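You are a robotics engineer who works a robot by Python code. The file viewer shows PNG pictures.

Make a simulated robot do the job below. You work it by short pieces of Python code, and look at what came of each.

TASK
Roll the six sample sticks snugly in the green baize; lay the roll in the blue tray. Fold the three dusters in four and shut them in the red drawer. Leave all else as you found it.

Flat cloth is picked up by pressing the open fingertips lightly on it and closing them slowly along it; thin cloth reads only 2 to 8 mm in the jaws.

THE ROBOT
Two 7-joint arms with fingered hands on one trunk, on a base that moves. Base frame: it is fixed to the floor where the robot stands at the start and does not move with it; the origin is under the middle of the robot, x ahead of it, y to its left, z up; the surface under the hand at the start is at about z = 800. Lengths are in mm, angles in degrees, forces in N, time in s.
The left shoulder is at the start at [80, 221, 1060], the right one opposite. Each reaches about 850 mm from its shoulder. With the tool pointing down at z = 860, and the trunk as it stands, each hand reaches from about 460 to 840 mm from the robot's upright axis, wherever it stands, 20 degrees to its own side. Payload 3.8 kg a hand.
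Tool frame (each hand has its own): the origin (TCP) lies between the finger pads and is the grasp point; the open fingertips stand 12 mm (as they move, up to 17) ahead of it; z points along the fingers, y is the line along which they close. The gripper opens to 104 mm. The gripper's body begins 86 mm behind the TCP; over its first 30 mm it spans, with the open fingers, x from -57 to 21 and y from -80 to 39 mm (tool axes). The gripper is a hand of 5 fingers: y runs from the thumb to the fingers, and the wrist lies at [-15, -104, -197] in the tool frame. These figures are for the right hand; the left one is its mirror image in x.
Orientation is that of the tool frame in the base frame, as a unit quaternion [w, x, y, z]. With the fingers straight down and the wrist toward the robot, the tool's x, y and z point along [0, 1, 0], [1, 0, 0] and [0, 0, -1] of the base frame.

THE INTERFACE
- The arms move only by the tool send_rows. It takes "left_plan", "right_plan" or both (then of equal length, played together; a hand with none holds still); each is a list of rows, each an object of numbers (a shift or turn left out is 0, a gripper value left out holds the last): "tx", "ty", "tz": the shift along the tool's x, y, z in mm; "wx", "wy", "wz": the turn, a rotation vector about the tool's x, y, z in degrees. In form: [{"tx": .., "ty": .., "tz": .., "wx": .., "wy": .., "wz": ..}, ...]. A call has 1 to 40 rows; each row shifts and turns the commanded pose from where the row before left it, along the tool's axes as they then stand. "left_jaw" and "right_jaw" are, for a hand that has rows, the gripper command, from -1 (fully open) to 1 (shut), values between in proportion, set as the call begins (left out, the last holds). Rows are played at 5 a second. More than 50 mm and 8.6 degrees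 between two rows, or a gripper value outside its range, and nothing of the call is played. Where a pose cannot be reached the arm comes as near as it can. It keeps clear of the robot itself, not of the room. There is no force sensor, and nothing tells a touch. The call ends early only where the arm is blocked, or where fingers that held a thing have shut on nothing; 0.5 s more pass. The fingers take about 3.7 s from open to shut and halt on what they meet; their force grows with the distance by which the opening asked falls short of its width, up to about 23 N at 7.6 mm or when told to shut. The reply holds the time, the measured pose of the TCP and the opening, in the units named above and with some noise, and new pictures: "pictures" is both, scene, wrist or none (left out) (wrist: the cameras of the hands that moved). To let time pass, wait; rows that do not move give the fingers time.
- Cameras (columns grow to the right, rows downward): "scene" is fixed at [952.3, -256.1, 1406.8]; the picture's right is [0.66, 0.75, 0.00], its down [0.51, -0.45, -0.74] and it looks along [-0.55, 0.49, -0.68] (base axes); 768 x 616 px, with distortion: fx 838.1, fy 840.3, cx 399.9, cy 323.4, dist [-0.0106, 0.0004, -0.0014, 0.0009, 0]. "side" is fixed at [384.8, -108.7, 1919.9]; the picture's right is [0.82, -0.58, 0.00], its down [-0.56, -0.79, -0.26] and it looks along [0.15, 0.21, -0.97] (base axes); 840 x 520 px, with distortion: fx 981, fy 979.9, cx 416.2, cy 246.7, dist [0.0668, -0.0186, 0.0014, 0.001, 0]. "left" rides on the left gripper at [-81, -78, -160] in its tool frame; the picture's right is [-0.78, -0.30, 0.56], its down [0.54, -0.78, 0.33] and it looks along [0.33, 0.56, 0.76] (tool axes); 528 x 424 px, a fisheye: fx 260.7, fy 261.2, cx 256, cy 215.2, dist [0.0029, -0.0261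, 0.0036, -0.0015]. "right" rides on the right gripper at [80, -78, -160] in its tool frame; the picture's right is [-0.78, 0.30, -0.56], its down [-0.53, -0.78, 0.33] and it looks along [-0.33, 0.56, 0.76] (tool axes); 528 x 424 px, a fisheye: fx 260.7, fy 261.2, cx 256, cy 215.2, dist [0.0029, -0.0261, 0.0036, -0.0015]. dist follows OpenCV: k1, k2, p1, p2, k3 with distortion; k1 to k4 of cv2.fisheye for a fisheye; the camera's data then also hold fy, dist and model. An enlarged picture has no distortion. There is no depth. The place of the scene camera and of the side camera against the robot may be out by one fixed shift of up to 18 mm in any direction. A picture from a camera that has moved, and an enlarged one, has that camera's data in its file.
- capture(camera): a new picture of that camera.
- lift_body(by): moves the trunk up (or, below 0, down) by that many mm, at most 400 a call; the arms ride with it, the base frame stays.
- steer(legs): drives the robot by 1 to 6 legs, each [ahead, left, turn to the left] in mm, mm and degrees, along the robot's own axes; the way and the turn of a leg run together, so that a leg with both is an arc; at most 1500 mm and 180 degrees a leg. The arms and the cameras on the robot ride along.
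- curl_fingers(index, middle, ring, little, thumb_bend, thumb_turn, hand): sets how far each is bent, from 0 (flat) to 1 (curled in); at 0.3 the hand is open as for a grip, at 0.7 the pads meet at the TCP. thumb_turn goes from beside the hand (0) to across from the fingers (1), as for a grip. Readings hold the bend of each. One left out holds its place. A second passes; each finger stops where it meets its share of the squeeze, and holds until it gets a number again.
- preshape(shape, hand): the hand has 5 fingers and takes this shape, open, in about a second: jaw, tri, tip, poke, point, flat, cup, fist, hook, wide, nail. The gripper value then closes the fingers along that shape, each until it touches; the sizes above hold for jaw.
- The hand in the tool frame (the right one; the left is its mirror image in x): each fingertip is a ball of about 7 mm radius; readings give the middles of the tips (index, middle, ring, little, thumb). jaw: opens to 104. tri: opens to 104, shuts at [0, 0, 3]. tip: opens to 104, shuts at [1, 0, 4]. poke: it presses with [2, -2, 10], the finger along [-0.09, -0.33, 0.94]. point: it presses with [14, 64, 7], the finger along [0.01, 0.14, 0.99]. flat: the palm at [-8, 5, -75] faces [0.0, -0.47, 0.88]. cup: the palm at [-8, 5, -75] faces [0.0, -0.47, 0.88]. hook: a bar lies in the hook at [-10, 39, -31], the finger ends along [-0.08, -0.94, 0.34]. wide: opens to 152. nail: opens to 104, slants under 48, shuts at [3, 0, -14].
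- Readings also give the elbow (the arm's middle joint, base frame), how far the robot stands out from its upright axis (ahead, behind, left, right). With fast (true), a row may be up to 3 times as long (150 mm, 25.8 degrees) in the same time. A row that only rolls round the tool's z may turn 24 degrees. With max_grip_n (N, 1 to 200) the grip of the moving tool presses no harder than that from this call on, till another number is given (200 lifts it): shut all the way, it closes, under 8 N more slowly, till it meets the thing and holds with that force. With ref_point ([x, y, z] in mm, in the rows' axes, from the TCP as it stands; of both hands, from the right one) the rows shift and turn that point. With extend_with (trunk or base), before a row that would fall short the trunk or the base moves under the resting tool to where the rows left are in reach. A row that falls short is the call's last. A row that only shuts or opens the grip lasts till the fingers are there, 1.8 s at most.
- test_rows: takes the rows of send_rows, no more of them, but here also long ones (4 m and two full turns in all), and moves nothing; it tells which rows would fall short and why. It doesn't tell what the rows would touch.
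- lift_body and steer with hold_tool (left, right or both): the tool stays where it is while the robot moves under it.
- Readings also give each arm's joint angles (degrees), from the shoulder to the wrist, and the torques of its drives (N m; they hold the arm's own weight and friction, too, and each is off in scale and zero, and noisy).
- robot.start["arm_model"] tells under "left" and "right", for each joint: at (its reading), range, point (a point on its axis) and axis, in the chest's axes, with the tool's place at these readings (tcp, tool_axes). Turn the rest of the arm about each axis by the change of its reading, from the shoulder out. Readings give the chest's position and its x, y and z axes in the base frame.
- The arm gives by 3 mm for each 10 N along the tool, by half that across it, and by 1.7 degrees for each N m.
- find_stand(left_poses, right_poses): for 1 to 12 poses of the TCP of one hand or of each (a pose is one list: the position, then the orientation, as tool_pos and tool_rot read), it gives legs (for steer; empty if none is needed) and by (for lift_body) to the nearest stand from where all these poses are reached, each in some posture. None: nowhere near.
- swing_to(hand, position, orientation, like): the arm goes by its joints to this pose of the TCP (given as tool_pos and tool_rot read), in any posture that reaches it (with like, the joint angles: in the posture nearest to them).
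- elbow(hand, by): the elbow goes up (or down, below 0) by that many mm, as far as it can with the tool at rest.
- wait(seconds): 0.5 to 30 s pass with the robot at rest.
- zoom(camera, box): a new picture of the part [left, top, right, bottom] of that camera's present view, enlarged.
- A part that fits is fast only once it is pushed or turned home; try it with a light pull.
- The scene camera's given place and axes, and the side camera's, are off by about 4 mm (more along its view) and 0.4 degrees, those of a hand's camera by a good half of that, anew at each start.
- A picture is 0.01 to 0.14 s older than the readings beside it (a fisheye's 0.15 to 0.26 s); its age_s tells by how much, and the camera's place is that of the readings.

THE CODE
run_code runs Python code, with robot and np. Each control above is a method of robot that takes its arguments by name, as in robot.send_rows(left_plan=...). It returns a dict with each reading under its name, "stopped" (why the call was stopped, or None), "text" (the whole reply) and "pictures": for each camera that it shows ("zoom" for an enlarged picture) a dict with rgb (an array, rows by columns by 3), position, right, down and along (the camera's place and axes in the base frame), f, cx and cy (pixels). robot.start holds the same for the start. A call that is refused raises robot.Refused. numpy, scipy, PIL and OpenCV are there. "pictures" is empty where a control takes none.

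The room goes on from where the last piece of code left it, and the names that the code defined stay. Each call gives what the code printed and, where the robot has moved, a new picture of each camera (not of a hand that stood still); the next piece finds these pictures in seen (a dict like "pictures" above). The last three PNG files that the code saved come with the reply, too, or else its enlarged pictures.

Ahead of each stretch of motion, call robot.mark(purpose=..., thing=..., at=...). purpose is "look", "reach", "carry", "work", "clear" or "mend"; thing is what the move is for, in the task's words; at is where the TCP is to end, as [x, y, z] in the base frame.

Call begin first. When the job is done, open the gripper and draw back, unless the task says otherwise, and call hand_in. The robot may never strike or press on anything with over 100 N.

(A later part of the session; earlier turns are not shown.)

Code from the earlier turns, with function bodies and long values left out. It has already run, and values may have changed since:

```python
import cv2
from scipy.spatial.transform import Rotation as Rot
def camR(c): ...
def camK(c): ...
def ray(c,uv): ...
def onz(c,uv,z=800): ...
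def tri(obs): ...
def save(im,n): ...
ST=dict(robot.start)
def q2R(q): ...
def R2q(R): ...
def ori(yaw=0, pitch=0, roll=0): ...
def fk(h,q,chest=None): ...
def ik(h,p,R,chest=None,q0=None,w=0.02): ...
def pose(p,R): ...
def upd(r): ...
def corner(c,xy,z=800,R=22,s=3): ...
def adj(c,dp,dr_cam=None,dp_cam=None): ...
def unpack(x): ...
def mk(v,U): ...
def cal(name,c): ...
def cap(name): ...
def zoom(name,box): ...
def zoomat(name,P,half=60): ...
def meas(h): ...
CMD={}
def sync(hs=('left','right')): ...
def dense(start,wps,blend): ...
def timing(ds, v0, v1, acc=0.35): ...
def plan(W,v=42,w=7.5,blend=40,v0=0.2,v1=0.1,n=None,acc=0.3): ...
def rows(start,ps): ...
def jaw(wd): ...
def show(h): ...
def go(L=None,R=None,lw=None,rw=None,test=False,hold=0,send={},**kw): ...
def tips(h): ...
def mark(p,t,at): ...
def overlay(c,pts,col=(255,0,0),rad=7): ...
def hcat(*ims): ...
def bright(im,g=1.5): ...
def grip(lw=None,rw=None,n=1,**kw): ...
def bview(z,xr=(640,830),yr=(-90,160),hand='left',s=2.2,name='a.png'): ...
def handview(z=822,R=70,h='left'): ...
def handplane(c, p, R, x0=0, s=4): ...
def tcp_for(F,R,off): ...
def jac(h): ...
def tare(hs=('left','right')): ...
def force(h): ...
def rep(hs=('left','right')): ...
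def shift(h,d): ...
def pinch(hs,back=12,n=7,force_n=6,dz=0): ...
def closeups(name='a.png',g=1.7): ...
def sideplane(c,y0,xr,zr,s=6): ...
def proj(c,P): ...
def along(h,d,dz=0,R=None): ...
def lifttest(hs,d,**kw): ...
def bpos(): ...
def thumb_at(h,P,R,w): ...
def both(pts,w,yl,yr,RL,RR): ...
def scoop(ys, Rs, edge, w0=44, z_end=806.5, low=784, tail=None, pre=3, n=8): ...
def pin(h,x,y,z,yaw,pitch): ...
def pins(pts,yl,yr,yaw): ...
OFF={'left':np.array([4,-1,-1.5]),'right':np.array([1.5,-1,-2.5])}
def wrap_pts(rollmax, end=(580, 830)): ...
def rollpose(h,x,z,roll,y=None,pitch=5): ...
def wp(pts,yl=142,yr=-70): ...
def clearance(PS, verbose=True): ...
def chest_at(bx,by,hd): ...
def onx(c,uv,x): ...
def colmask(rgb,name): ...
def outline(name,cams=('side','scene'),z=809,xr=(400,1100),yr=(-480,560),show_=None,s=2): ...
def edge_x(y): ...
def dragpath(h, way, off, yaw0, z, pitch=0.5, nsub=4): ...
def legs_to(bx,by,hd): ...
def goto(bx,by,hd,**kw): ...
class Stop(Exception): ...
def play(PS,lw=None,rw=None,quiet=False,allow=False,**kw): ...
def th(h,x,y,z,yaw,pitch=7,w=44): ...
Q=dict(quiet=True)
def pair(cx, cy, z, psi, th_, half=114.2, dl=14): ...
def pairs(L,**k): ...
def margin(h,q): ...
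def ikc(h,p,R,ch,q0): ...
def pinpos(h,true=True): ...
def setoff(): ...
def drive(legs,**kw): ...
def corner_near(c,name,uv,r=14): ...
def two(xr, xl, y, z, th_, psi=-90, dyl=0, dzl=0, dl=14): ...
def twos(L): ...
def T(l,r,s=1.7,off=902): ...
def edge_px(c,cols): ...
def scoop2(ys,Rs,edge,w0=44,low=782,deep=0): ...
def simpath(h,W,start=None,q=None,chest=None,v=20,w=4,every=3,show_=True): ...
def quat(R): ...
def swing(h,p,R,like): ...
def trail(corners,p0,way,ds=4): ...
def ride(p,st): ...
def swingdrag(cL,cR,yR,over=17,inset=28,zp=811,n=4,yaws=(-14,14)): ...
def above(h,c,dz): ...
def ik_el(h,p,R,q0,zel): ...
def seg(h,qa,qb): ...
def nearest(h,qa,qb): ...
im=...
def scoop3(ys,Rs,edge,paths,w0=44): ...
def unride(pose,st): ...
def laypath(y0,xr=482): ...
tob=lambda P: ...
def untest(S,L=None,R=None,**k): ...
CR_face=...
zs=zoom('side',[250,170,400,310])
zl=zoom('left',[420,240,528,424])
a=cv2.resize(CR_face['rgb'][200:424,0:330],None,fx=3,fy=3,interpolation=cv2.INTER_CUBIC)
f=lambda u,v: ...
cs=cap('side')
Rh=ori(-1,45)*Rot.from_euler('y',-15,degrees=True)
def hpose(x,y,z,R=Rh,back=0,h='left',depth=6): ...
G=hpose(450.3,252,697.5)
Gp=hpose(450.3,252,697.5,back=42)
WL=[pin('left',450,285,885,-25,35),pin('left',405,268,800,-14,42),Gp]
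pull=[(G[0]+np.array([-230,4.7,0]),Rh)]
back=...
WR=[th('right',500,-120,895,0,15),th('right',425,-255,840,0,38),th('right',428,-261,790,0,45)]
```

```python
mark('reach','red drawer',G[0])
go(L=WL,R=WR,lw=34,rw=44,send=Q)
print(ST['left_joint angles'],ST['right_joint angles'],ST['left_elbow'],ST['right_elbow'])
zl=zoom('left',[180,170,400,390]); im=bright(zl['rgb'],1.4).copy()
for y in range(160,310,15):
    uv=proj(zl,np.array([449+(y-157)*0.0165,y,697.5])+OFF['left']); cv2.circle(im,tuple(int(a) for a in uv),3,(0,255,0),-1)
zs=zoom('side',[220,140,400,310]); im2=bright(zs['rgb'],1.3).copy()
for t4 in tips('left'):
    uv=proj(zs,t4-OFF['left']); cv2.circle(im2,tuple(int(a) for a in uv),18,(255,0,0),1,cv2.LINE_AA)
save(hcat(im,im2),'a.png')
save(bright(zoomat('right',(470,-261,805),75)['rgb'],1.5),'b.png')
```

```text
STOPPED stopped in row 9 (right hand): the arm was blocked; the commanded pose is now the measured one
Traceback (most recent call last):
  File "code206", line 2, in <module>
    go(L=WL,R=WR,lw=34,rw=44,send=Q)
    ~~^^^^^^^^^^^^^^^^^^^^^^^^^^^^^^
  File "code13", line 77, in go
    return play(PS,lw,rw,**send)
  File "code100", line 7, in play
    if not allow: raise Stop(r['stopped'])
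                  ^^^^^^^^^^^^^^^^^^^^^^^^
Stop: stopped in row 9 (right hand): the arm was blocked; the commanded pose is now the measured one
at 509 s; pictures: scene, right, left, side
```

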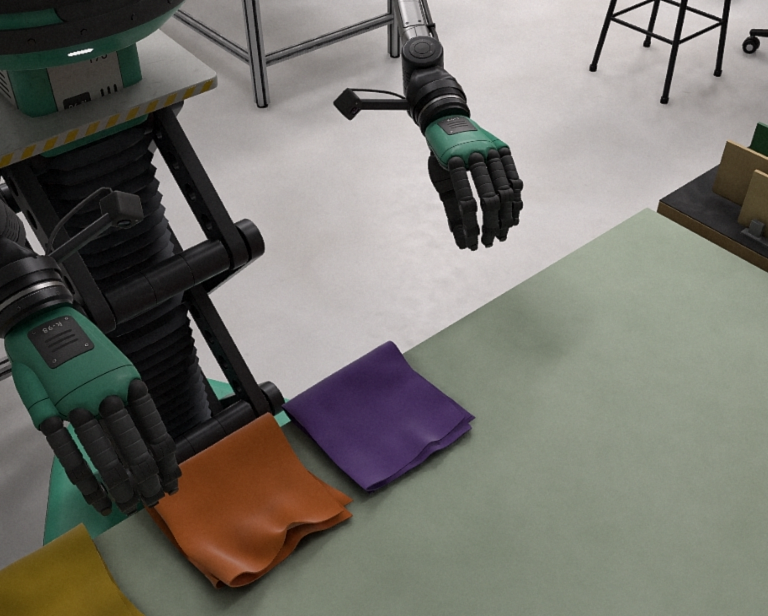

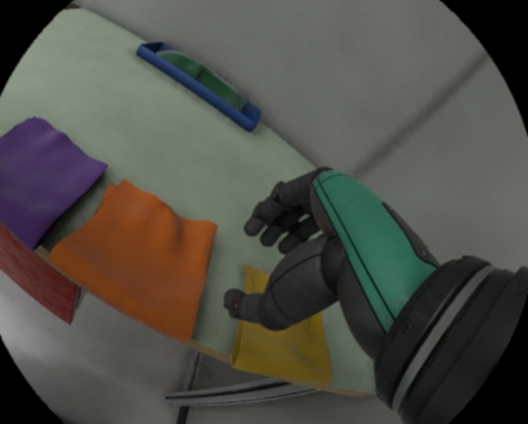

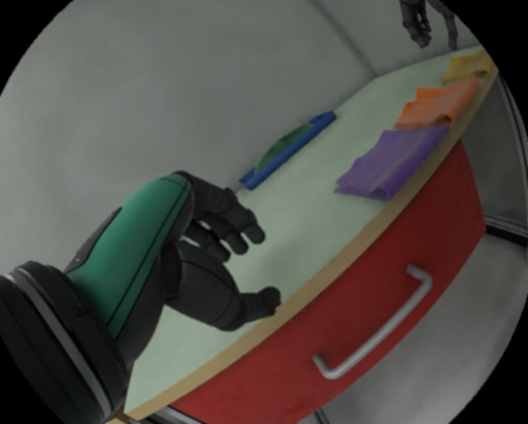

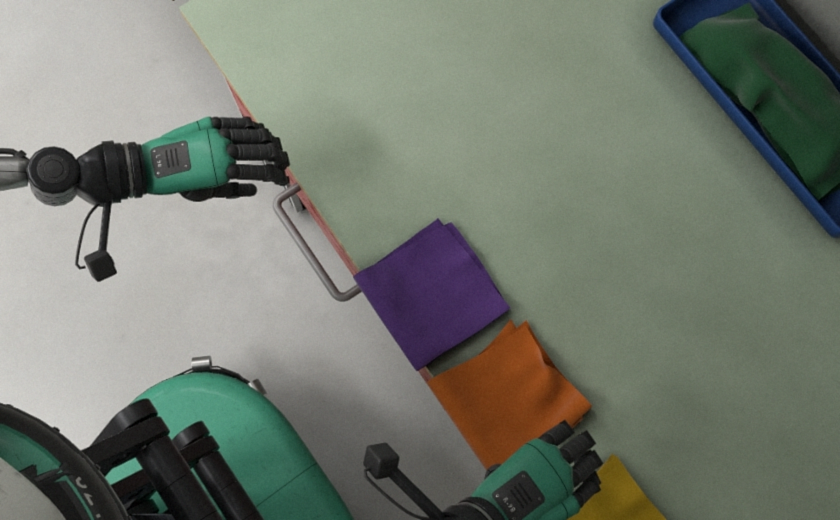

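```python
print({k:ST[k] for k in ('right_tool_pos','right_joint angles','right_joint torques','right_elbow','left_tool_pos','left_joint angles','left_elbow','stands out','robot x, y, heading','chest position')})
print(ST.get('text','')[:1500])
q=np.array([54.7,9.7,-56.1,89.0,20.7,-91.9,55.6])
simpath('right',WR,start=pin('right',583,79,906,0,-6),q=q,every=1)
cl=cap('left'); save(bright(cv2.resize(cl['rgb'],None,fx=2,fy=2,interpolation=cv2.INTER_CUBIC),1.4),'a.png')
```

```text
{'right_tool_pos': [513.5, -143.7, 892.5], 'right_joint angles': [22.8, 63.2, -47.2, 133.1, 0.9, -64.0, 72.6], 'right_joint torques': [5.6, 3.75, 6.62, 2.24, -1.15, 0.17, -0.11], 'right_elbow': [161.0, -431.1, 1064.2], 'left_tool_pos': [445.2, 281.6, 867.3], 'left_joint angles': [-43.2, 60.0, 6.7, 129.8, 127.8, 8.4, -81.4], 'left_elbow': [-7.0, 514.0, 1085.1], 'stands out': [510.0, 390.0, 560.0, 540.0], 'robot x, y, heading': [54.3, 41.3, 0.6], 'chest position': [48.6, 40.3, 1205.2]}
time_s: 0.0
left_tool_pos: [417.0, 230.2, 1008.6]
left_tool_rot: [0.004, 0.707, 0.707, 0.001]
left_width: 103.8
left_shape: jaw
left_bend: [0.3, 0.3, 0.3, 0.3, 0.3, 0.97]
left_fingertips: [[-6.5, 57.8, 2.9], [10.8, 58.4, 3.7], [26.5, 59.6, 0.0], [43.0, 56.7, -19.4], [0.4, -59.1, 1.9]]
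left_joint angles: [67.8, 65.8, -17.4, 139.1, 74.6, -107.2, 54.0]
left_joint torques: [6.81, 3.85, 5.44, -1.18, -0.63, 0.47, 0.09]
left_elbow: [200.1, 484.0, 1006.0]
right_tool_pos: [561.6, -197.7, 894.1]
right_tool_rot: [0.001, 0.706, 0.708, 0.002]
right_width: 103.8
right_shape: jaw
right_bend: [0.3, 0.3, 0.3, 0.3, 0.3, 0.97]
right_fingertips: [[5.3, 58.4, 3.3], [-10.8, 58.8, 3.5], [-28.5, 59.0, -0.7], [-42.9, 56.7, -18.9], [0.1, -58.8, 2.0]]
right_joint angles: [58.4, 42.3, -29.8, 116.6, 40.2, -97.1, 39.4]
right_joint torques: [8.93, 2.5, 6.65, 1.19, -0.75, 0.65, -0.08]
right_elbow: [256.0, -406.9, 915.0]
trunk travel left (down, up): [-148.0, 309.0]
robot x, y, heading: [1.3, -1.2, 0.1]
stands out: [640.0, 330.0, 560.0, 490.0]
chest position: [41.8, 0.1, 1069.3]
chest axes: [[0.9692, 0.0, -0.2464], [0.0, 1.0, 0.0], [0.2464, 0.0, 0.9692]]
0 [583.  72. 907.] [ 54.  11. -56.  91.  20. -92.  56.] 0.0 [ 324. -209. 1025.]
1 [580.  60. 907.] [ 53.  14. -56.  94.  20. -92.  56.] 0.0 [ 319. -222. 1021.]
2 [575.  43. 906.] [ 51.  17. -56.  99.  19. -91.  56.] 0.0 [ 311. -241. 1016.]
3 [570.  24. 906.] [ 49.  21. -55. 104.  18. -90.  57.] 0.0 [ 301. -261. 1013.]
4 [565.   5. 906.] [ 47.  25. -55. 108.  17. -89.  57.] 0.0 [ 290. -281. 1011.]
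5 [559. -13. 905.] [ 45.  30. -54. 112.  16. -88.  58.] 0.0 [ 278. -300. 1010.]
6 [554. -32. 905.] [ 43.  34. -53. 116.  15. -86.  59.] 0.0 [ 265. -320. 1011.]
7 [549. -50. 904.] [ 41.  38. -53. 119.  14. -83.  59.] 0.0 [ 251. -339. 1014.]
8 [544. -69. 904.] [ 38.  42. -52. 122.  13. -81.  60.] 0.0 [ 236. -358. 1019.]
9 [539. -88. 904.] [ 35.  47. -50. 125.  12. -78.  62.] 0.0 [ 221. -376. 1026.]
10 [ 533. -106.  903.] [ 33.  52. -49. 128.  10. -74.  63.] 0.0 [ 205. -394. 1036.]
11 [ 527. -124.  902.] [ 30.  57. -48. 130.   8. -70.  66.] 0.0 [ 188. -411. 1048.]
12 [ 517. -141.  897.] [ 25.  62. -48. 132.   4. -66.  71.] 0.0 [ 169. -426. 1062.]
13 [ 508. -156.  891.] [ 21.  67. -47. 134.  -2. -62.  76.] 0.0 [ 152. -439. 1079.]
14 [ 498. -172.  886.] [ 17.  72. -47. 135.  -9. -58.  83.] 0.0 [ 138. -450. 1097.]
15 [ 489. -188.  881.] [ 13.  76. -48. 136. -17. -56.  91.] 0.0 [ 128. -459. 1116.]
16 [ 479. -204.  875.] [  9.  81. -49. 136. -26. -54. 100.] 0.0 [ 121. -464. 1135.]
17 [ 469. -220.  870.] [  6.  84. -50. 135. -36. -54. 109.] 0.0 [ 116. -468. 1151.]
18 [ 460. -236.  865.] [  3.  87. -52. 134. -45. -56. 118.] 0.0 [ 114. -470. 1164.]
19 [ 450. -252.  859.] [  1.  89. -54. 132. -53. -58. 125.] 0.0 [ 112. -471. 1171.]
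20 [ 448. -258.  841.] [ -0.  85. -56. 127. -61. -60. 130.] 0.0 [ 108. -469. 1153.]
21 [ 448. -260.  825.] [ -1.  81. -57. 123. -66. -61. 132.] 0.0 [ 105. -465. 1133.]
22 [ 448. -261.  815.] [ -1.  79. -57. 120. -70. -61. 134.] 0.0 [ 103. -462. 1121.]
23 [ 448. -262.  810.] [ -1.  78. -58. 119. -71. -62. 134.] 0.0 [ 102. -460. 1115.]
at 509 s; pictures: a.png
```

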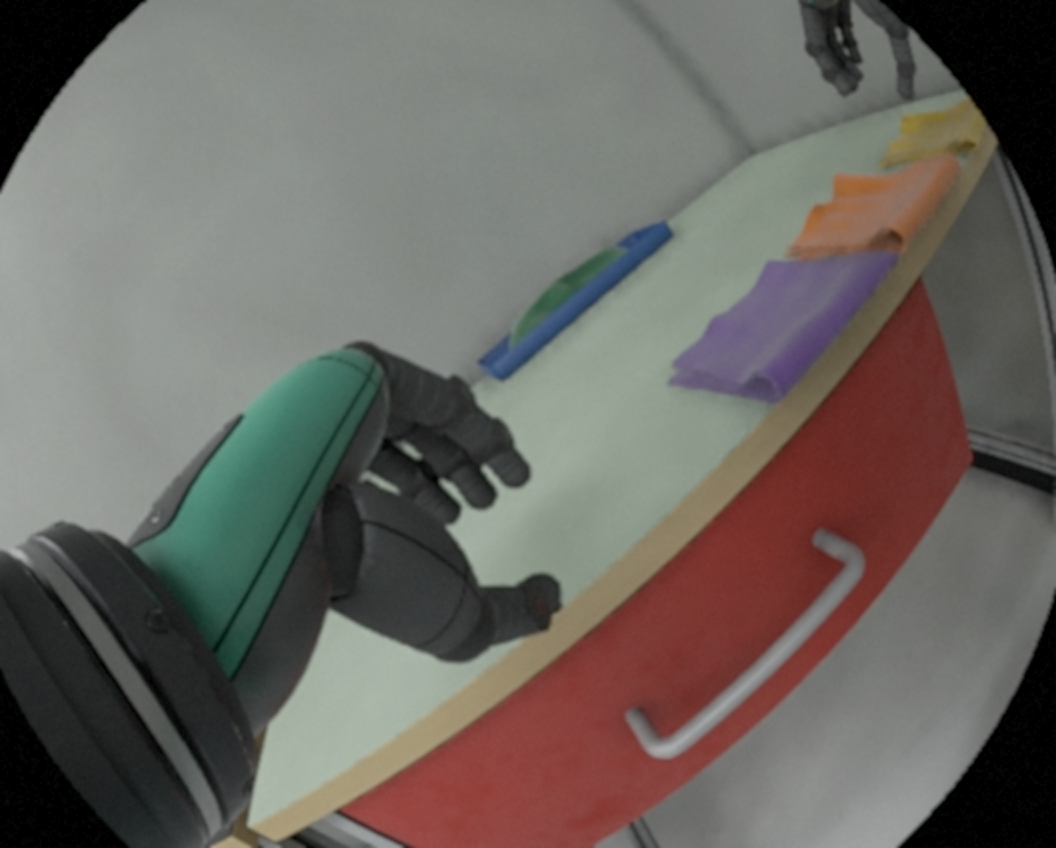

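```python
def simx(h,W,start=None,q=None,chest=None,v=20,w=4,blend=10):
    old=CMD[h]
    if start is not None: CMD[h]=start
    PS=plan({h:W},v=v,w=w,blend=blend)[h]; CMD[h]=old
    q=np.array(ST[h+'_joint angles'] if q is None else q); worst=0; mm=1e9; E=[]
    for p,R in PS:
        q,e_,el=ik(h,p,R,chest,q); worst=max(worst,e_); mm=min(mm,margin(h,q)); E.append(el)
    E=np.array(E); print(h,'q',q,'err',round(worst,1),'margin',round(mm,1),'elbow min',E.min(0),'max',E.max(0),'end',E[-1]); return q
sync(); qR=np.array(ST['right_joint angles'])
WR=[th('right',425,-255,845,0,38),th('right',428,-261,790,0,45)]
for zel in (980,940,910,890):
    q,e,el=ik_el('right',*CMD['right'],qR,zel); print(zel,q,round(e,1),el,round(margin('right',q),1)); simx('right',WR,q=q)
```

```text
980 [  0.  43. -21. 133.  -1. -64.  48.] 0.0 [ 104. -372.  980.] 11.0
right q [-37.  10.  13. 119. -40.   7.  55.] err 0.0 margin 7.9 elbow min [ -81. -394.  970.] max [  96. -239. 1021.] end [ -78. -239.  970.]
940 [ -5.  28. -13. 133.  -2. -64.  32.] 0.0 [  75. -311.  940.] 11.0
right q [-38.  12.  11. 119. -16.   5.  33.] err 0.0 margin 7.9 elbow min [ -82. -330.  943.] max [  66. -252.  999.] end [ -78. -252.  974.]
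910 [ -9.   2.  -4. 133.  -4. -62.   6.] 0.0 [  48. -189.  912.] 11.0
right q [-38.  15.  10. 119.  15.   5.   3.] err 0.0 margin 7.9 elbow min [ -84. -266.  914.] max [  40. -192.  983.] end [ -78. -266.  978.]
890 [ -9.   1.  -3. 133.  -4. -62.   5.] 0.5 [  49. -184.  912.] 11.0
right q [-38.  15.  10. 119.  16.   5.   2.] err 0.0 margin 7.9 elbow min [ -84. -266.  913.] max [  40. -188.  983.] end [ -78. -266.  979.]
at 509 s; pictures: none, as the robot has not moved
```

```python
mark('mend','yellow duster',CMD['right'][0])
r=upd(robot.elbow(hand='right',by=-125)); sync(); print(r['stopped'],ST['right_elbow'],ST['right_joint angles'],ST['stands out'])
WL=[pin('left',408,268,800,-14,42),Gp]
q1=simx('right',WR); q2=simx('left',WL)
t=go(L=WL,R=WR,test=True)
if 'fall short' not in t and ST['right_elbow'][1]>-345:
    mark('reach','red drawer',G[0])
    go(L=WL,R=WR,v=34,send=Q)
    print(ST['left_joint angles'],ST['right_joint angles'],ST['left_elbow'],ST['right_elbow'],ST['stands out'],ST['left_width'],ST['right_width'])
    zl=zoom('left',[180,170,400,390]); im=bright(zl['rgb'],1.4).copy()
    for y in range(160,310,15):
        uv=proj(zl,np.array([449+(y-157)*0.0165,y,697.5])+OFF['left']); cv2.circle(im,tuple(int(a) for a in uv),3,(0,255,0),-1)
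    zs=zoom('side',[220,140,400,310]); im2=bright(zs['rgb'],1.3).copy()
    for t4 in tips('left'):
        uv=proj(zs,t4-OFF['left']); cv2.circle(im2,tuple(int(a) for a in uv),18,(255,0,0),1,cv2.LINE_AA)
    save(hcat(im,im2),'a.png')
    save(bright(zoomat('right',(470,-261,805),75)['rgb'],1.5),'b.png')
```

```text
None [75.2, -311.0, 940.2] [-5.4, 27.6, -13.0, 133.0, -2.3, -63.7, 32.2] [510.0, 390.0, 560.0, 420.0]
right q [-38.  12.  11. 118. -17.   5.  33.] err 0.0 margin 8.0 elbow min [ -82. -330.  942.] max [  66. -252.  998.] end [ -79. -252.  974.]
left q [ -28.   -1.   12.   98.  126.  -31. -117.] err 0.0 margin 14.9 elbow min [-99. 259. 942.] max [ -15.  505. 1075.] end [-52. 259. 942.]
8 every row is in reach
left fingertips at the last pose, as now bent (base frame): [[448.0, 254.0, 736.0], [452.0, 271.0, 732.0], [453.0, 288.0, 733.0], [449.0, 306.0, 740.0], [414.0, 261.0, 700.0]]
right fingertips at the last pose, as now bent (base frame): [[472.0, -255.0, 828.0], [472.0, -272.0, 828.0], [470.0, -289.0, 831.0], [463.0, -304.0, 841.0], [430.0, -261.0, 787.0]]
[-28.3, -0.8, 11.5, 98.1, 126.6, -31.1, -117.1] [-37.7, 12.4, 11.2, 118.6, -19.4, 5.1, 36.1] [-52.1, 260.2, 942.1] [-78.0, -252.9, 973.9] [430.0, 390.0, 350.0, 370.0] 34.8 43.5
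at 513 s; pictures: scene, right, left, side, a.png, b.png
```

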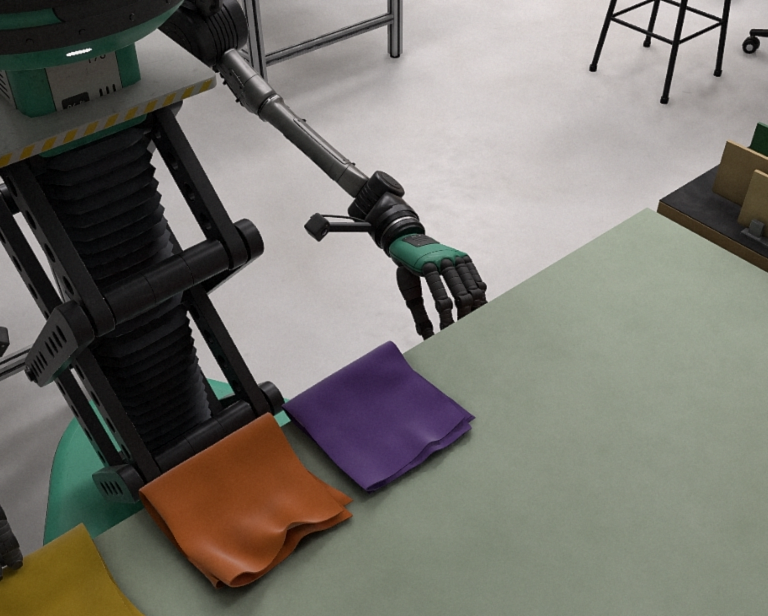

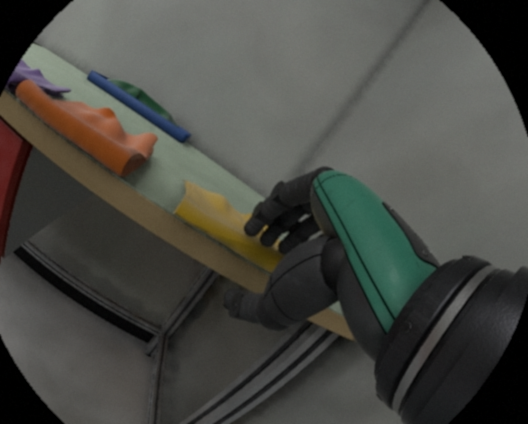

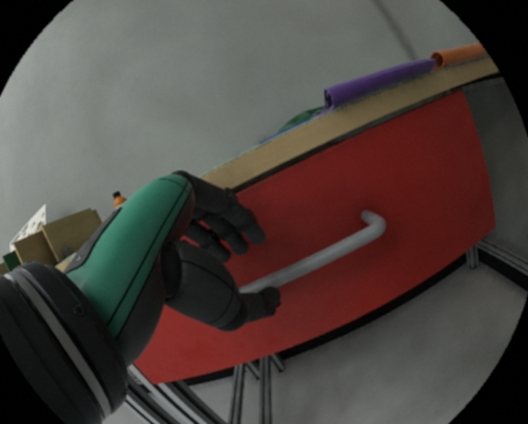

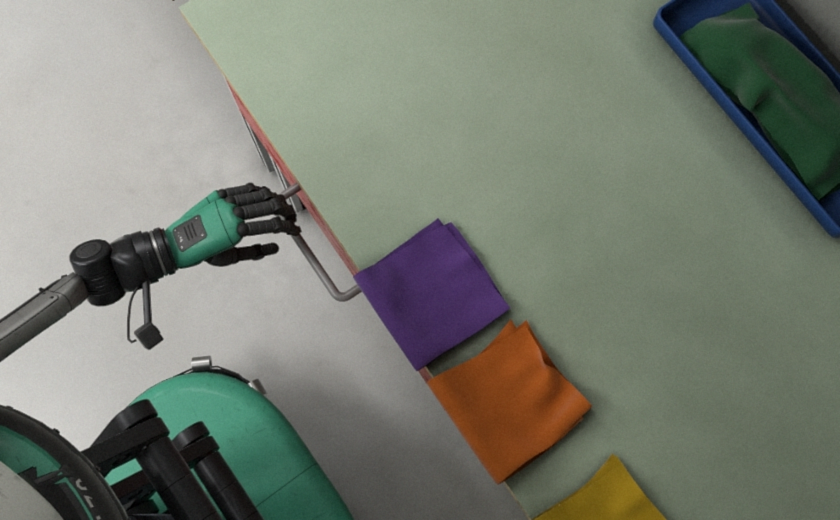

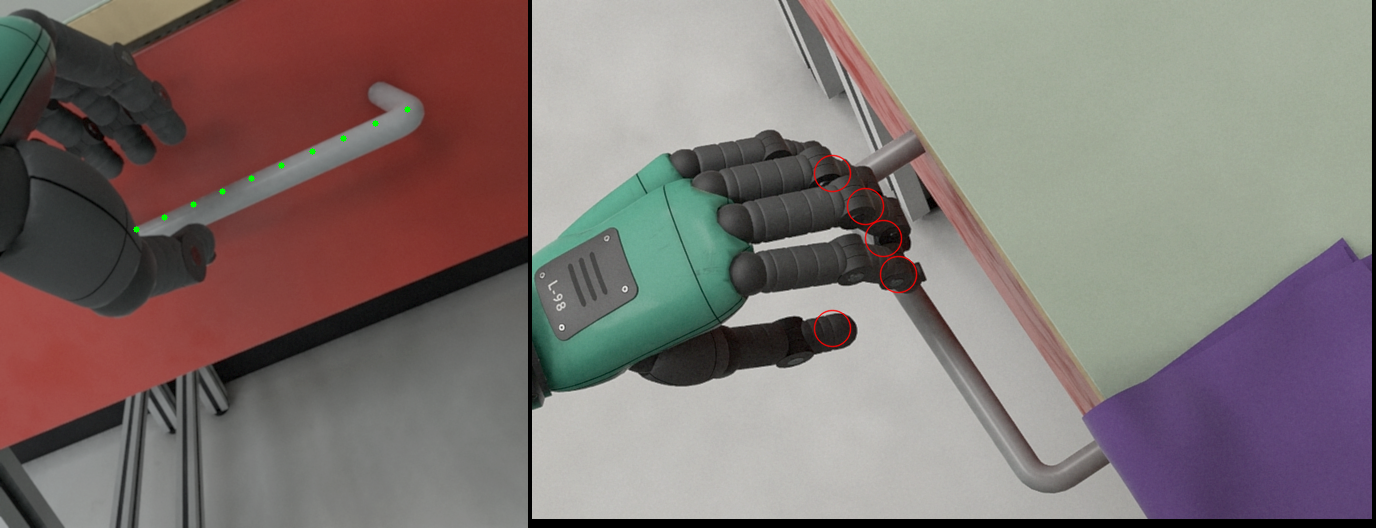

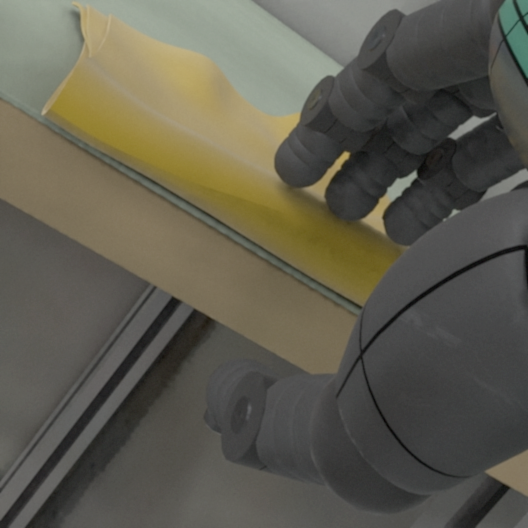

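```python
G=hpose(449.5,252,695)
mark('reach','red drawer',G[0])
go(L=[G],v=16,send=Q)
r=grip(lw=0,n=2,max_grip_n=25,quiet=True); print('width',ST['left_width'],ST['left_bend'])
o1=bright(zoomat('left',meas('left')[0],60)['rgb'],1.6)
try: tare()
except Exception as e: print(e)
mark('work','red drawer',G[0]+[-230,4.7,0])
go(L=[(G[0]+np.array([-35,0.7,0]),Rh)],v=10,send=Q)
print('width',ST['left_width'],meas('left')[0]-CMD['left'][0])
try: print(force('left'))
except Exception as e: print(e)
save(hcat(o1,bright(zoomat('left',meas('left')[0],60)['rgb'],1.6)),'a.png')
```

```text
width 0.0 [0.7, 0.73, 0.72, 0.71, 0.7, 1.0]
width 0.0 [ 1.  0. -2.]
(array([ 4., -1., -1.]), 0.9)
at 519 s; pictures: scene, left, side, a.png
```

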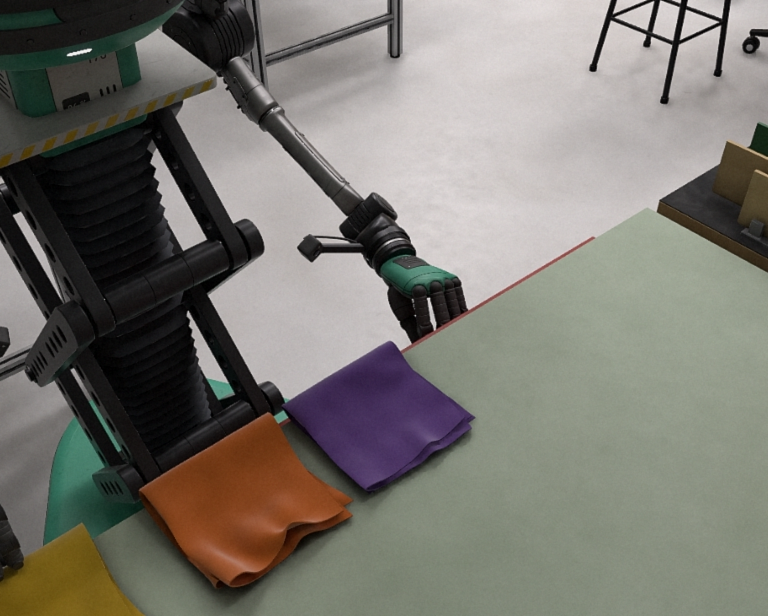

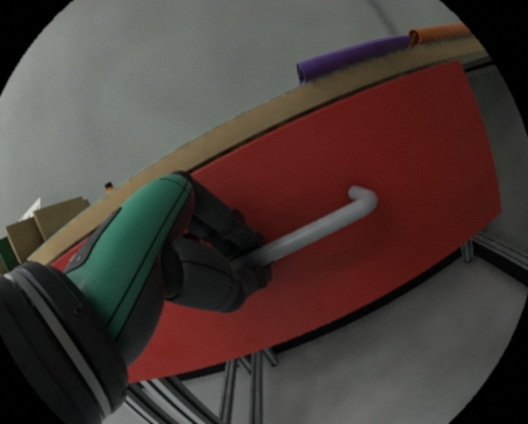

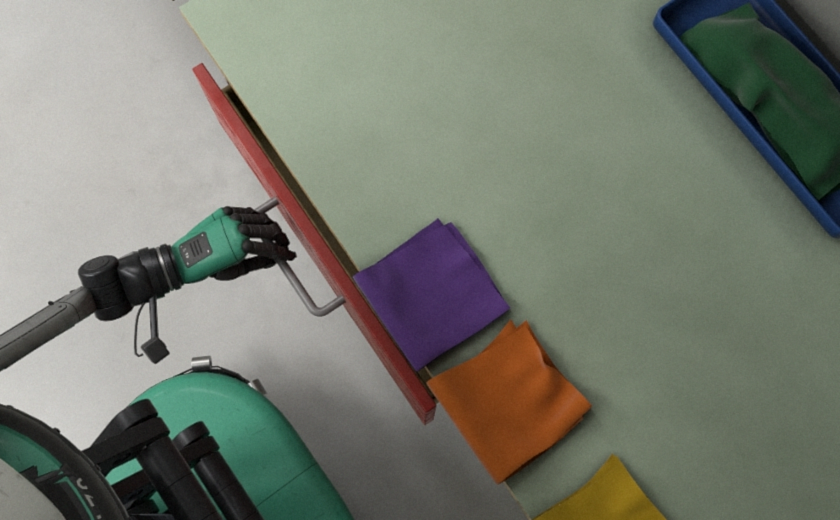

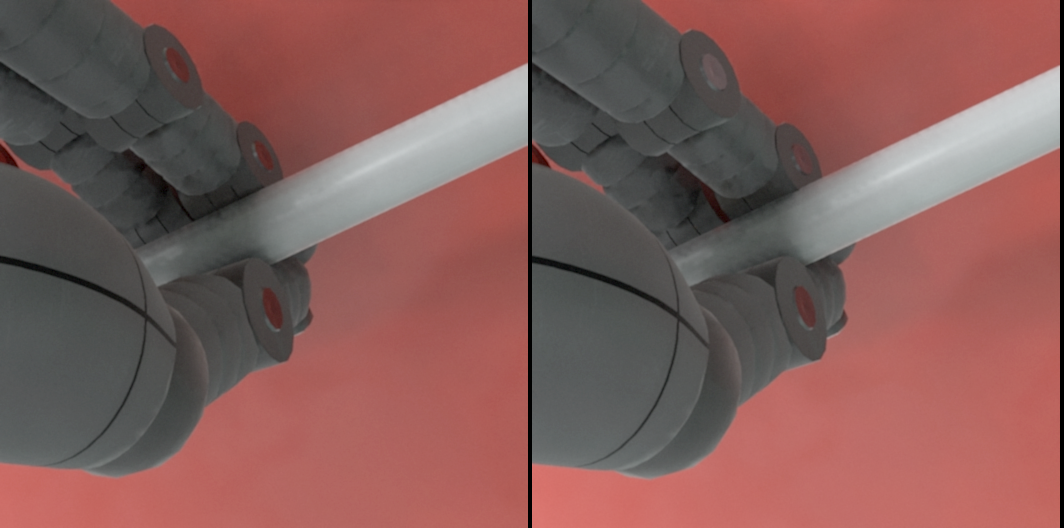

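```python
W=[(G[0]+np.array([-185,3.8,0]),Rh)]
simx('left',W); t=go(L=W,v=20,test=True)
if 'fall short' not in t:
    go(L=W,v=20,send=Q)
    print('width',ST['left_width'],meas('left')[0]-CMD['left'][0],force('left'),ST['left_elbow'])
    zs=zoom('side',[40,20,520,520]); save(bright(zs['rgb'],1.5),'a.png')
```

```text
left q [ -47.   -6.   15.   96.  140.  -49. -136.] err 0.0 margin 16.8 elbow min [-125.  233.  941.] max [-49. 260. 999.] end [-125.  233.  999.]
10 every row is in reach
left fingertips at the last pose, as now bent (base frame): [[277.0, 246.0, 691.0], [274.0, 264.0, 685.0], [279.0, 280.0, 683.0], [275.0, 297.0, 692.0], [270.0, 252.0, 684.0]]
width 0.0 [ 1. -0. -2.] (array([14., -2., -6.]), -0.0) [-129.0, 255.2, 999.8]
at 521 s; pictures: scene, left, side, a.png
```

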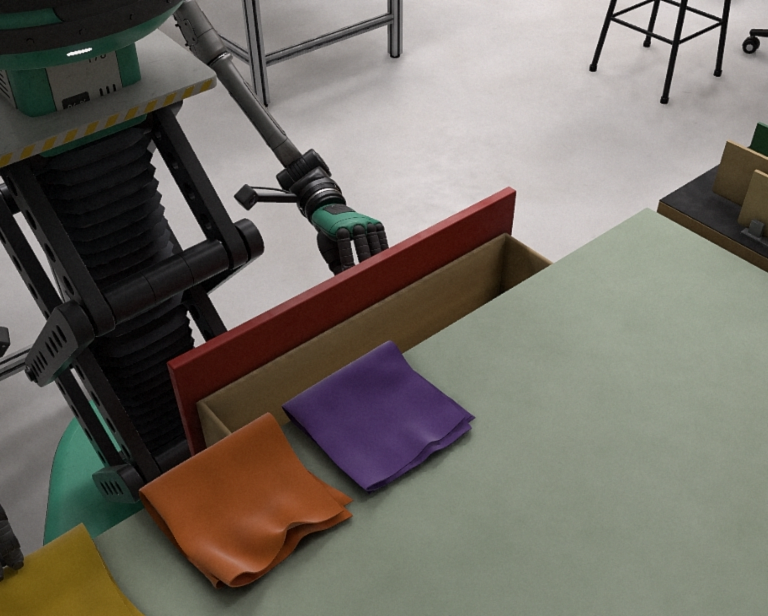

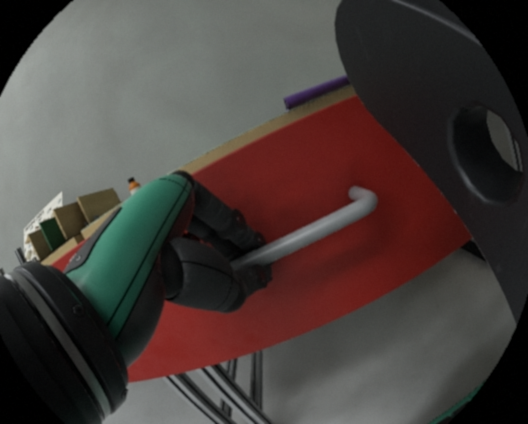

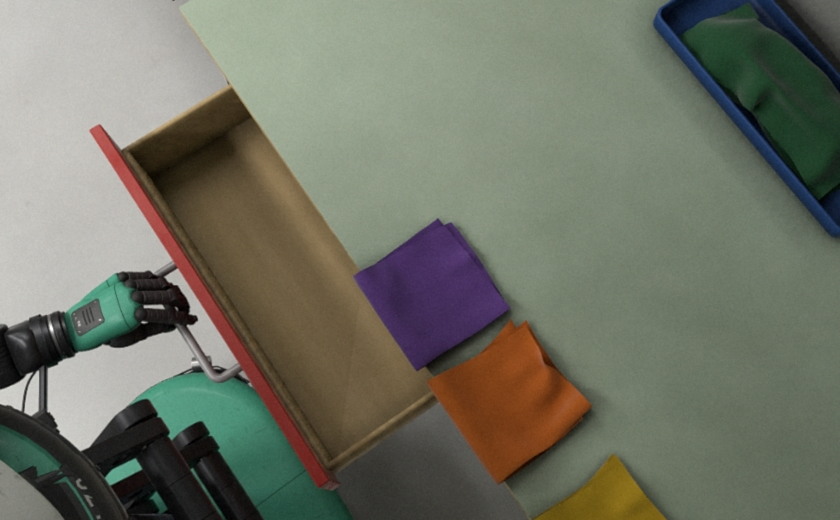

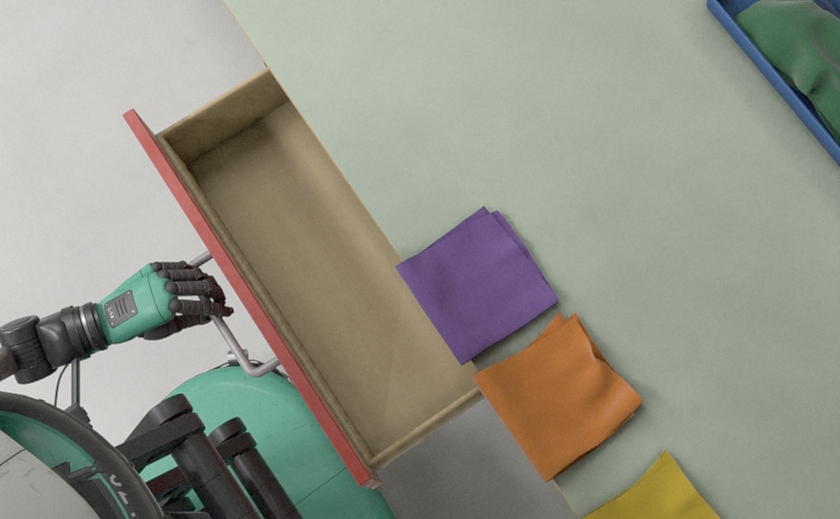

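```python
np.set_printoptions(precision=1,suppress=True)
z1=zoom('side',[80,70,260,200]); z2=zoom('scene',[470,170,590,300]); z3=zoom('side',[290,380,450,500]); z4=zoom('scene',[150,340,260,460])
save(hcat(bright(z1['rgb'],1.7),bright(z2['rgb'],1.7)),'a.png'); save(hcat(bright(z3['rgb'],1.7),bright(z4['rgb'],1.7)),'b.png')
```

```text
at 521 s; pictures: a.png, b.png
```

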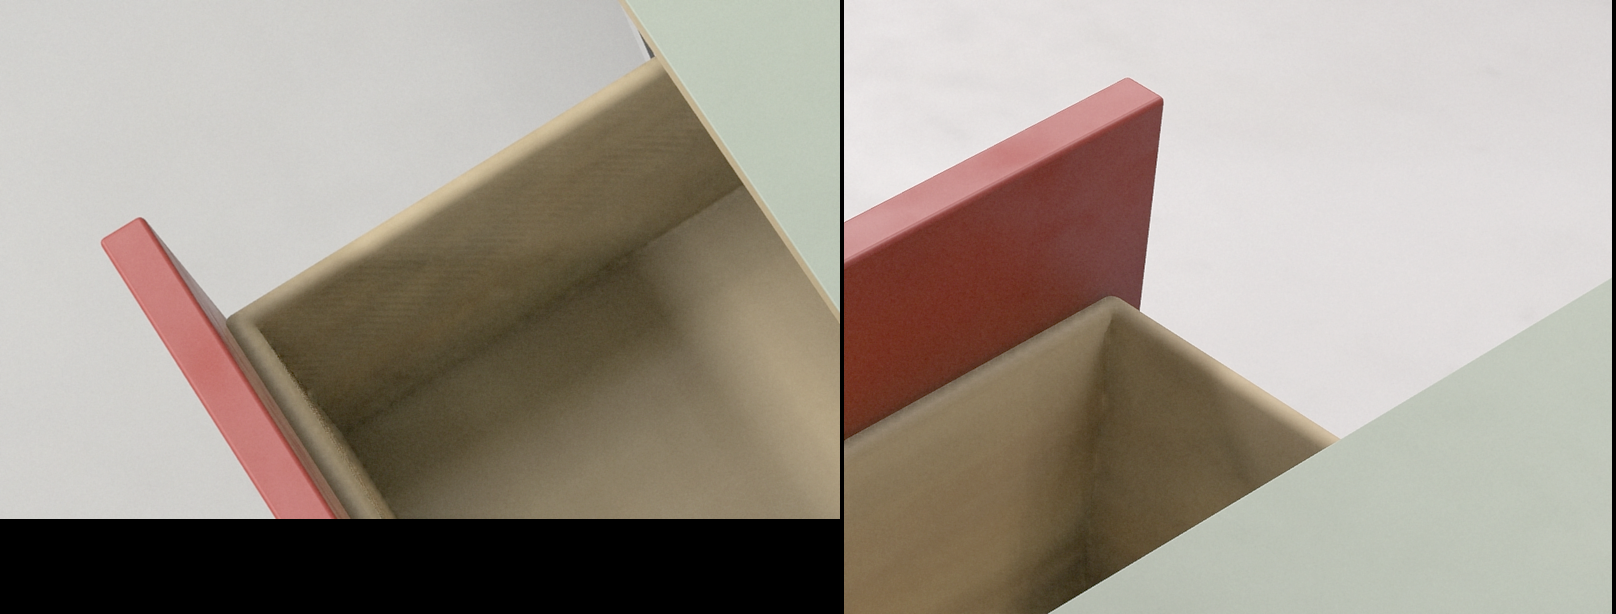

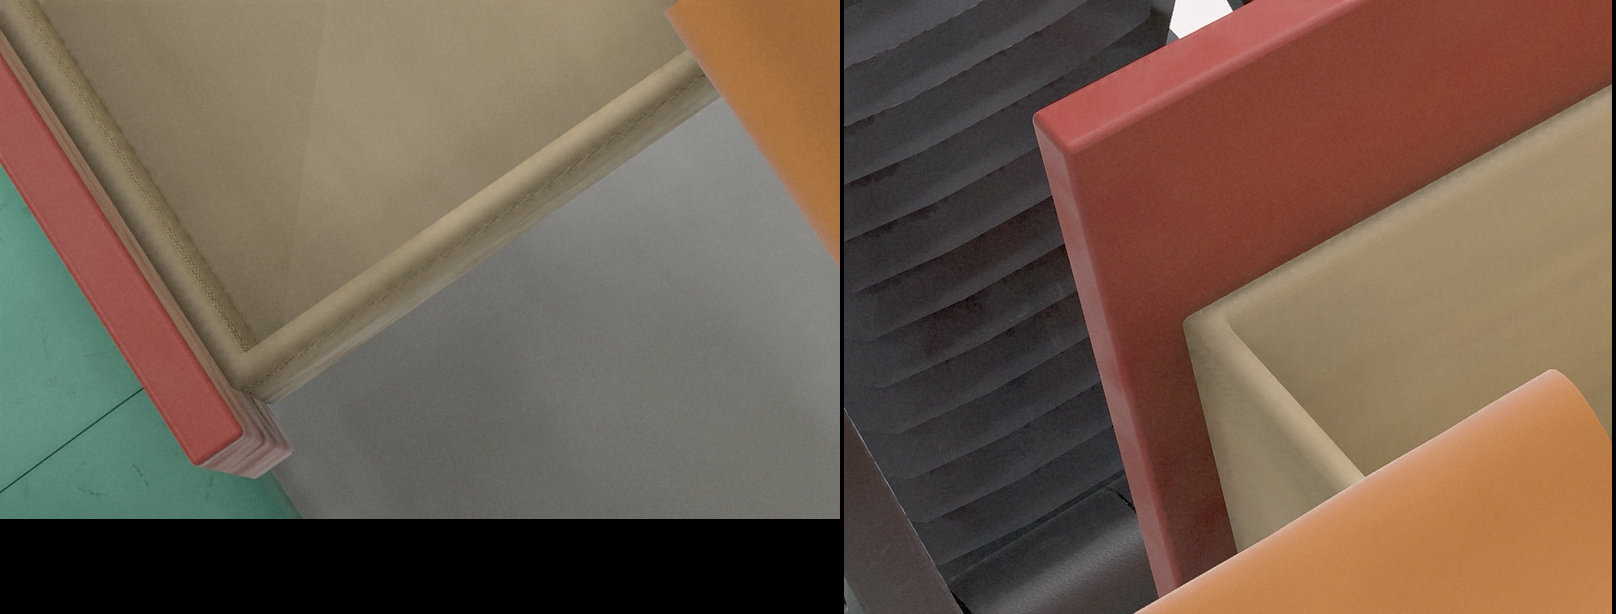

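```python
o=844
print('face TL outer',tri([(z1,(101,242)),(z2,(1129-o,77))]))
print('face TL inner',tri([(z1,(141,218)),(z2,(1164-o,99))]))
Pin,e=tri([(z1,(252,324)),(z2,(1112-o,311))]); print('rim L inner',Pin,e)
print('face TR outer',tri([(z3,(193,462)),(z4,(1033-o,120))]))
print('face TR inner',tri([(z3,(241,435)),(z4,(1071-o,152))]))
print('rim R inner',tri([(z3,(246,354)),(z4,(1226-o,315))]))
for z in (600,610,620,630): print(z,onz(z1,(342,434),z),onz(z1,(738,188),z))
print('rim L far',onz(z1,(664,70),Pin[2]),'rim R far',onz(z3,(690,50),Pin[2]))
```

```text
face TL outer (array([307.4, 497.6, 776.1]), [1.2, 1.2])
face TL inner (array([321.7, 497.4, 775.9]), [1.1, 1.1])
rim L inner [329.5 475.7 715.3] [0.6, 0.6]
face TR outer (array([299.2, -28.4, 773.6]), [0.0, 0.0])
face TR inner (array([313.8, -28.9, 775. ]), [1.2, 1.2])
rim R inner (array([323.9,  -7.6, 717.8]), [0.9, 0.9])
600 [329.7 476.7 600. ] [496.5 474.9 600. ]
610 [330.1 472.3 610. ] [495.6 470.4 610. ]
620 [330.4 467.8 620. ] [494.7 466.  620. ]
630 [330.8 463.3 630. ] [493.7 461.6 630. ]
rim L far [488.6 473.7 715.3] rim R far [473.  -10.6 715.3]
at 521 s; pictures: none, as the robot has not moved
```

```python
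np.set_printoptions(precision=0,suppress=True)
OPEN=222
Gend=(G[0]+np.array([-OPEN,0.0205*OPEN,0]),Rh)
rel=[(Gend[0]-Rh.apply([0,0,30]),Rh)]
yp=76; ep=edge_x(yp)
tr=[pin('left',222,255,835,-14,42),th('left',330,170,850,-8,43,48),th('left',436,yp+4,838,0,45,48),th('left',441,yp,797,0,45,48),th('left',ep-15,yp,784,0,45,48)]
simx('left',[Gend]+rel+tr); go(L=[Gend]+rel+tr,blend=15,test=True)
def layin(h,ys,x=392,zf=605,L=112,yaw=None):
    # free edges touch down at ys, the held crease ends L further on; the left hand lays toward -y, the right toward +y
    sg=-1 if h=='left' else 1; yw=sg*90 if yaw is None else yaw
    P=[(0,zf+L+14,-12),(0,zf+L+1,-14),(30,zf+L-7,-17),(62,zf+L-28,-21),(92,zf+52,-26),(L,zf+24,-30)]
    return [pin(h,x,ys+sg*d,z,yw,p) for d,z,p in P]
q0=simx('left',[Gend]+rel+tr)
s0=th('left',ep-15,yp,784,0,45,48)
for ys_ in (435,300):
    W=[pin('left',470,yp,850,0,40),pin('left',450,yp+20,925,-8,25),pin('left',400,(yp+ys_)/2,930,-45,8),pin('left',392,ys_,860,-88,-10)]+layin('left',ys_)+[pin('left',392,ys_-145,640,-90,-24),pin('left',392,ys_-145,830,-75,-5)]
    simx('left',W,start=s0,q=q0)
W=[pin('right',465,-261,850,0,40),pin('right',445,-240,925,8,25),pin('right',400,-100,930,45,8),pin('right',392,35,860,88,-10)]+layin('right',35)+[pin('right',392,180,640,90,-24),pin('right',392,180,830,75,-5)]
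simx('right',W); go(R=W,test=True)
simx('left',[th('left',436,-70,850,-10,42,48),th('left',460,-75,775,-10,45,48)],start=pin('left',392,200,860,-60,10),q=np.array([20,20,-20,100,60,-60,-20.]))
```

```text
left q [-23.  -7. -25. 107.  79.  20. -94.] err 25.4 margin 2.0 elbow min [-178.  144.  935.] max [ -26.  255. 1078.] end [-26. 210. 935.]
16 left hand would fall short: row 5, 6, 11, 12, 13, 14, 15, 16 (row 5: the arm would meet the robot's body; short by 14.0 mm and 1.0 degrees; another posture of the arm reaches the last pose; with extend_with the robot looks for a place from which the rows are in reach)
left fingertips at the last pose, as now bent (base frame): [[493.0, 68.0, 807.0], [487.0, 86.0, 805.0], [488.0, 103.0, 806.0], [482.0, 117.0, 818.0], [485.0, 74.0, 801.0]]
left q [-23.  -7. -25. 107.  79.  20. -94.] err 25.4 margin 2.0 elbow min [-178.  144.  935.] max [ -26.  255. 1078.] end [-26. 210. 935.]
left q [-42. 129.   3. 119. 162. -16. -94.] err 103.1 margin 2.0 elbow min [-43. 186. 918.] max [ 318.  533. 1351.] end [ 236.  489. 1307.]
left q [-58. 141.  26. 124.  87.  -9.  -3.] err 142.6 margin 2.0 elbow min [-43. 186. 917.] max [ 321.  486. 1360.] end [ 302.  438. 1288.]
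right q [-64. 145.  47. 129.  44. -14.  51.] err 277.5 margin 2.0 elbow min [ -78. -473.  976.] max [ 336. -259. 1327.] end [ 336. -327. 1274.]
30 right hand would fall short: row 5, 6, 7 (row 5: joint 4 at its end (1 is at the shoulder); short by 5.0 mm and 1.0 degrees; another posture of the arm reaches the last pose; with extend_with the robot looks for a place from which the rows are in reach)
right fingertips at the last pose, as now bent (base frame): [[395.0, 209.0, 825.0], [411.0, 205.0, 825.0], [428.0, 202.0, 829.0], [443.0, 200.0, 841.0], [386.0, 151.0, 831.0]]
left q [ -10.  -11.  -41.   89. -102.  -29.   87.] err 0.0 margin 2.0 elbow min [-54. 137. 924.] max [ 36. 438. 974.] end [ 32. 185. 924.]
at 521 s; pictures: scene, side
```

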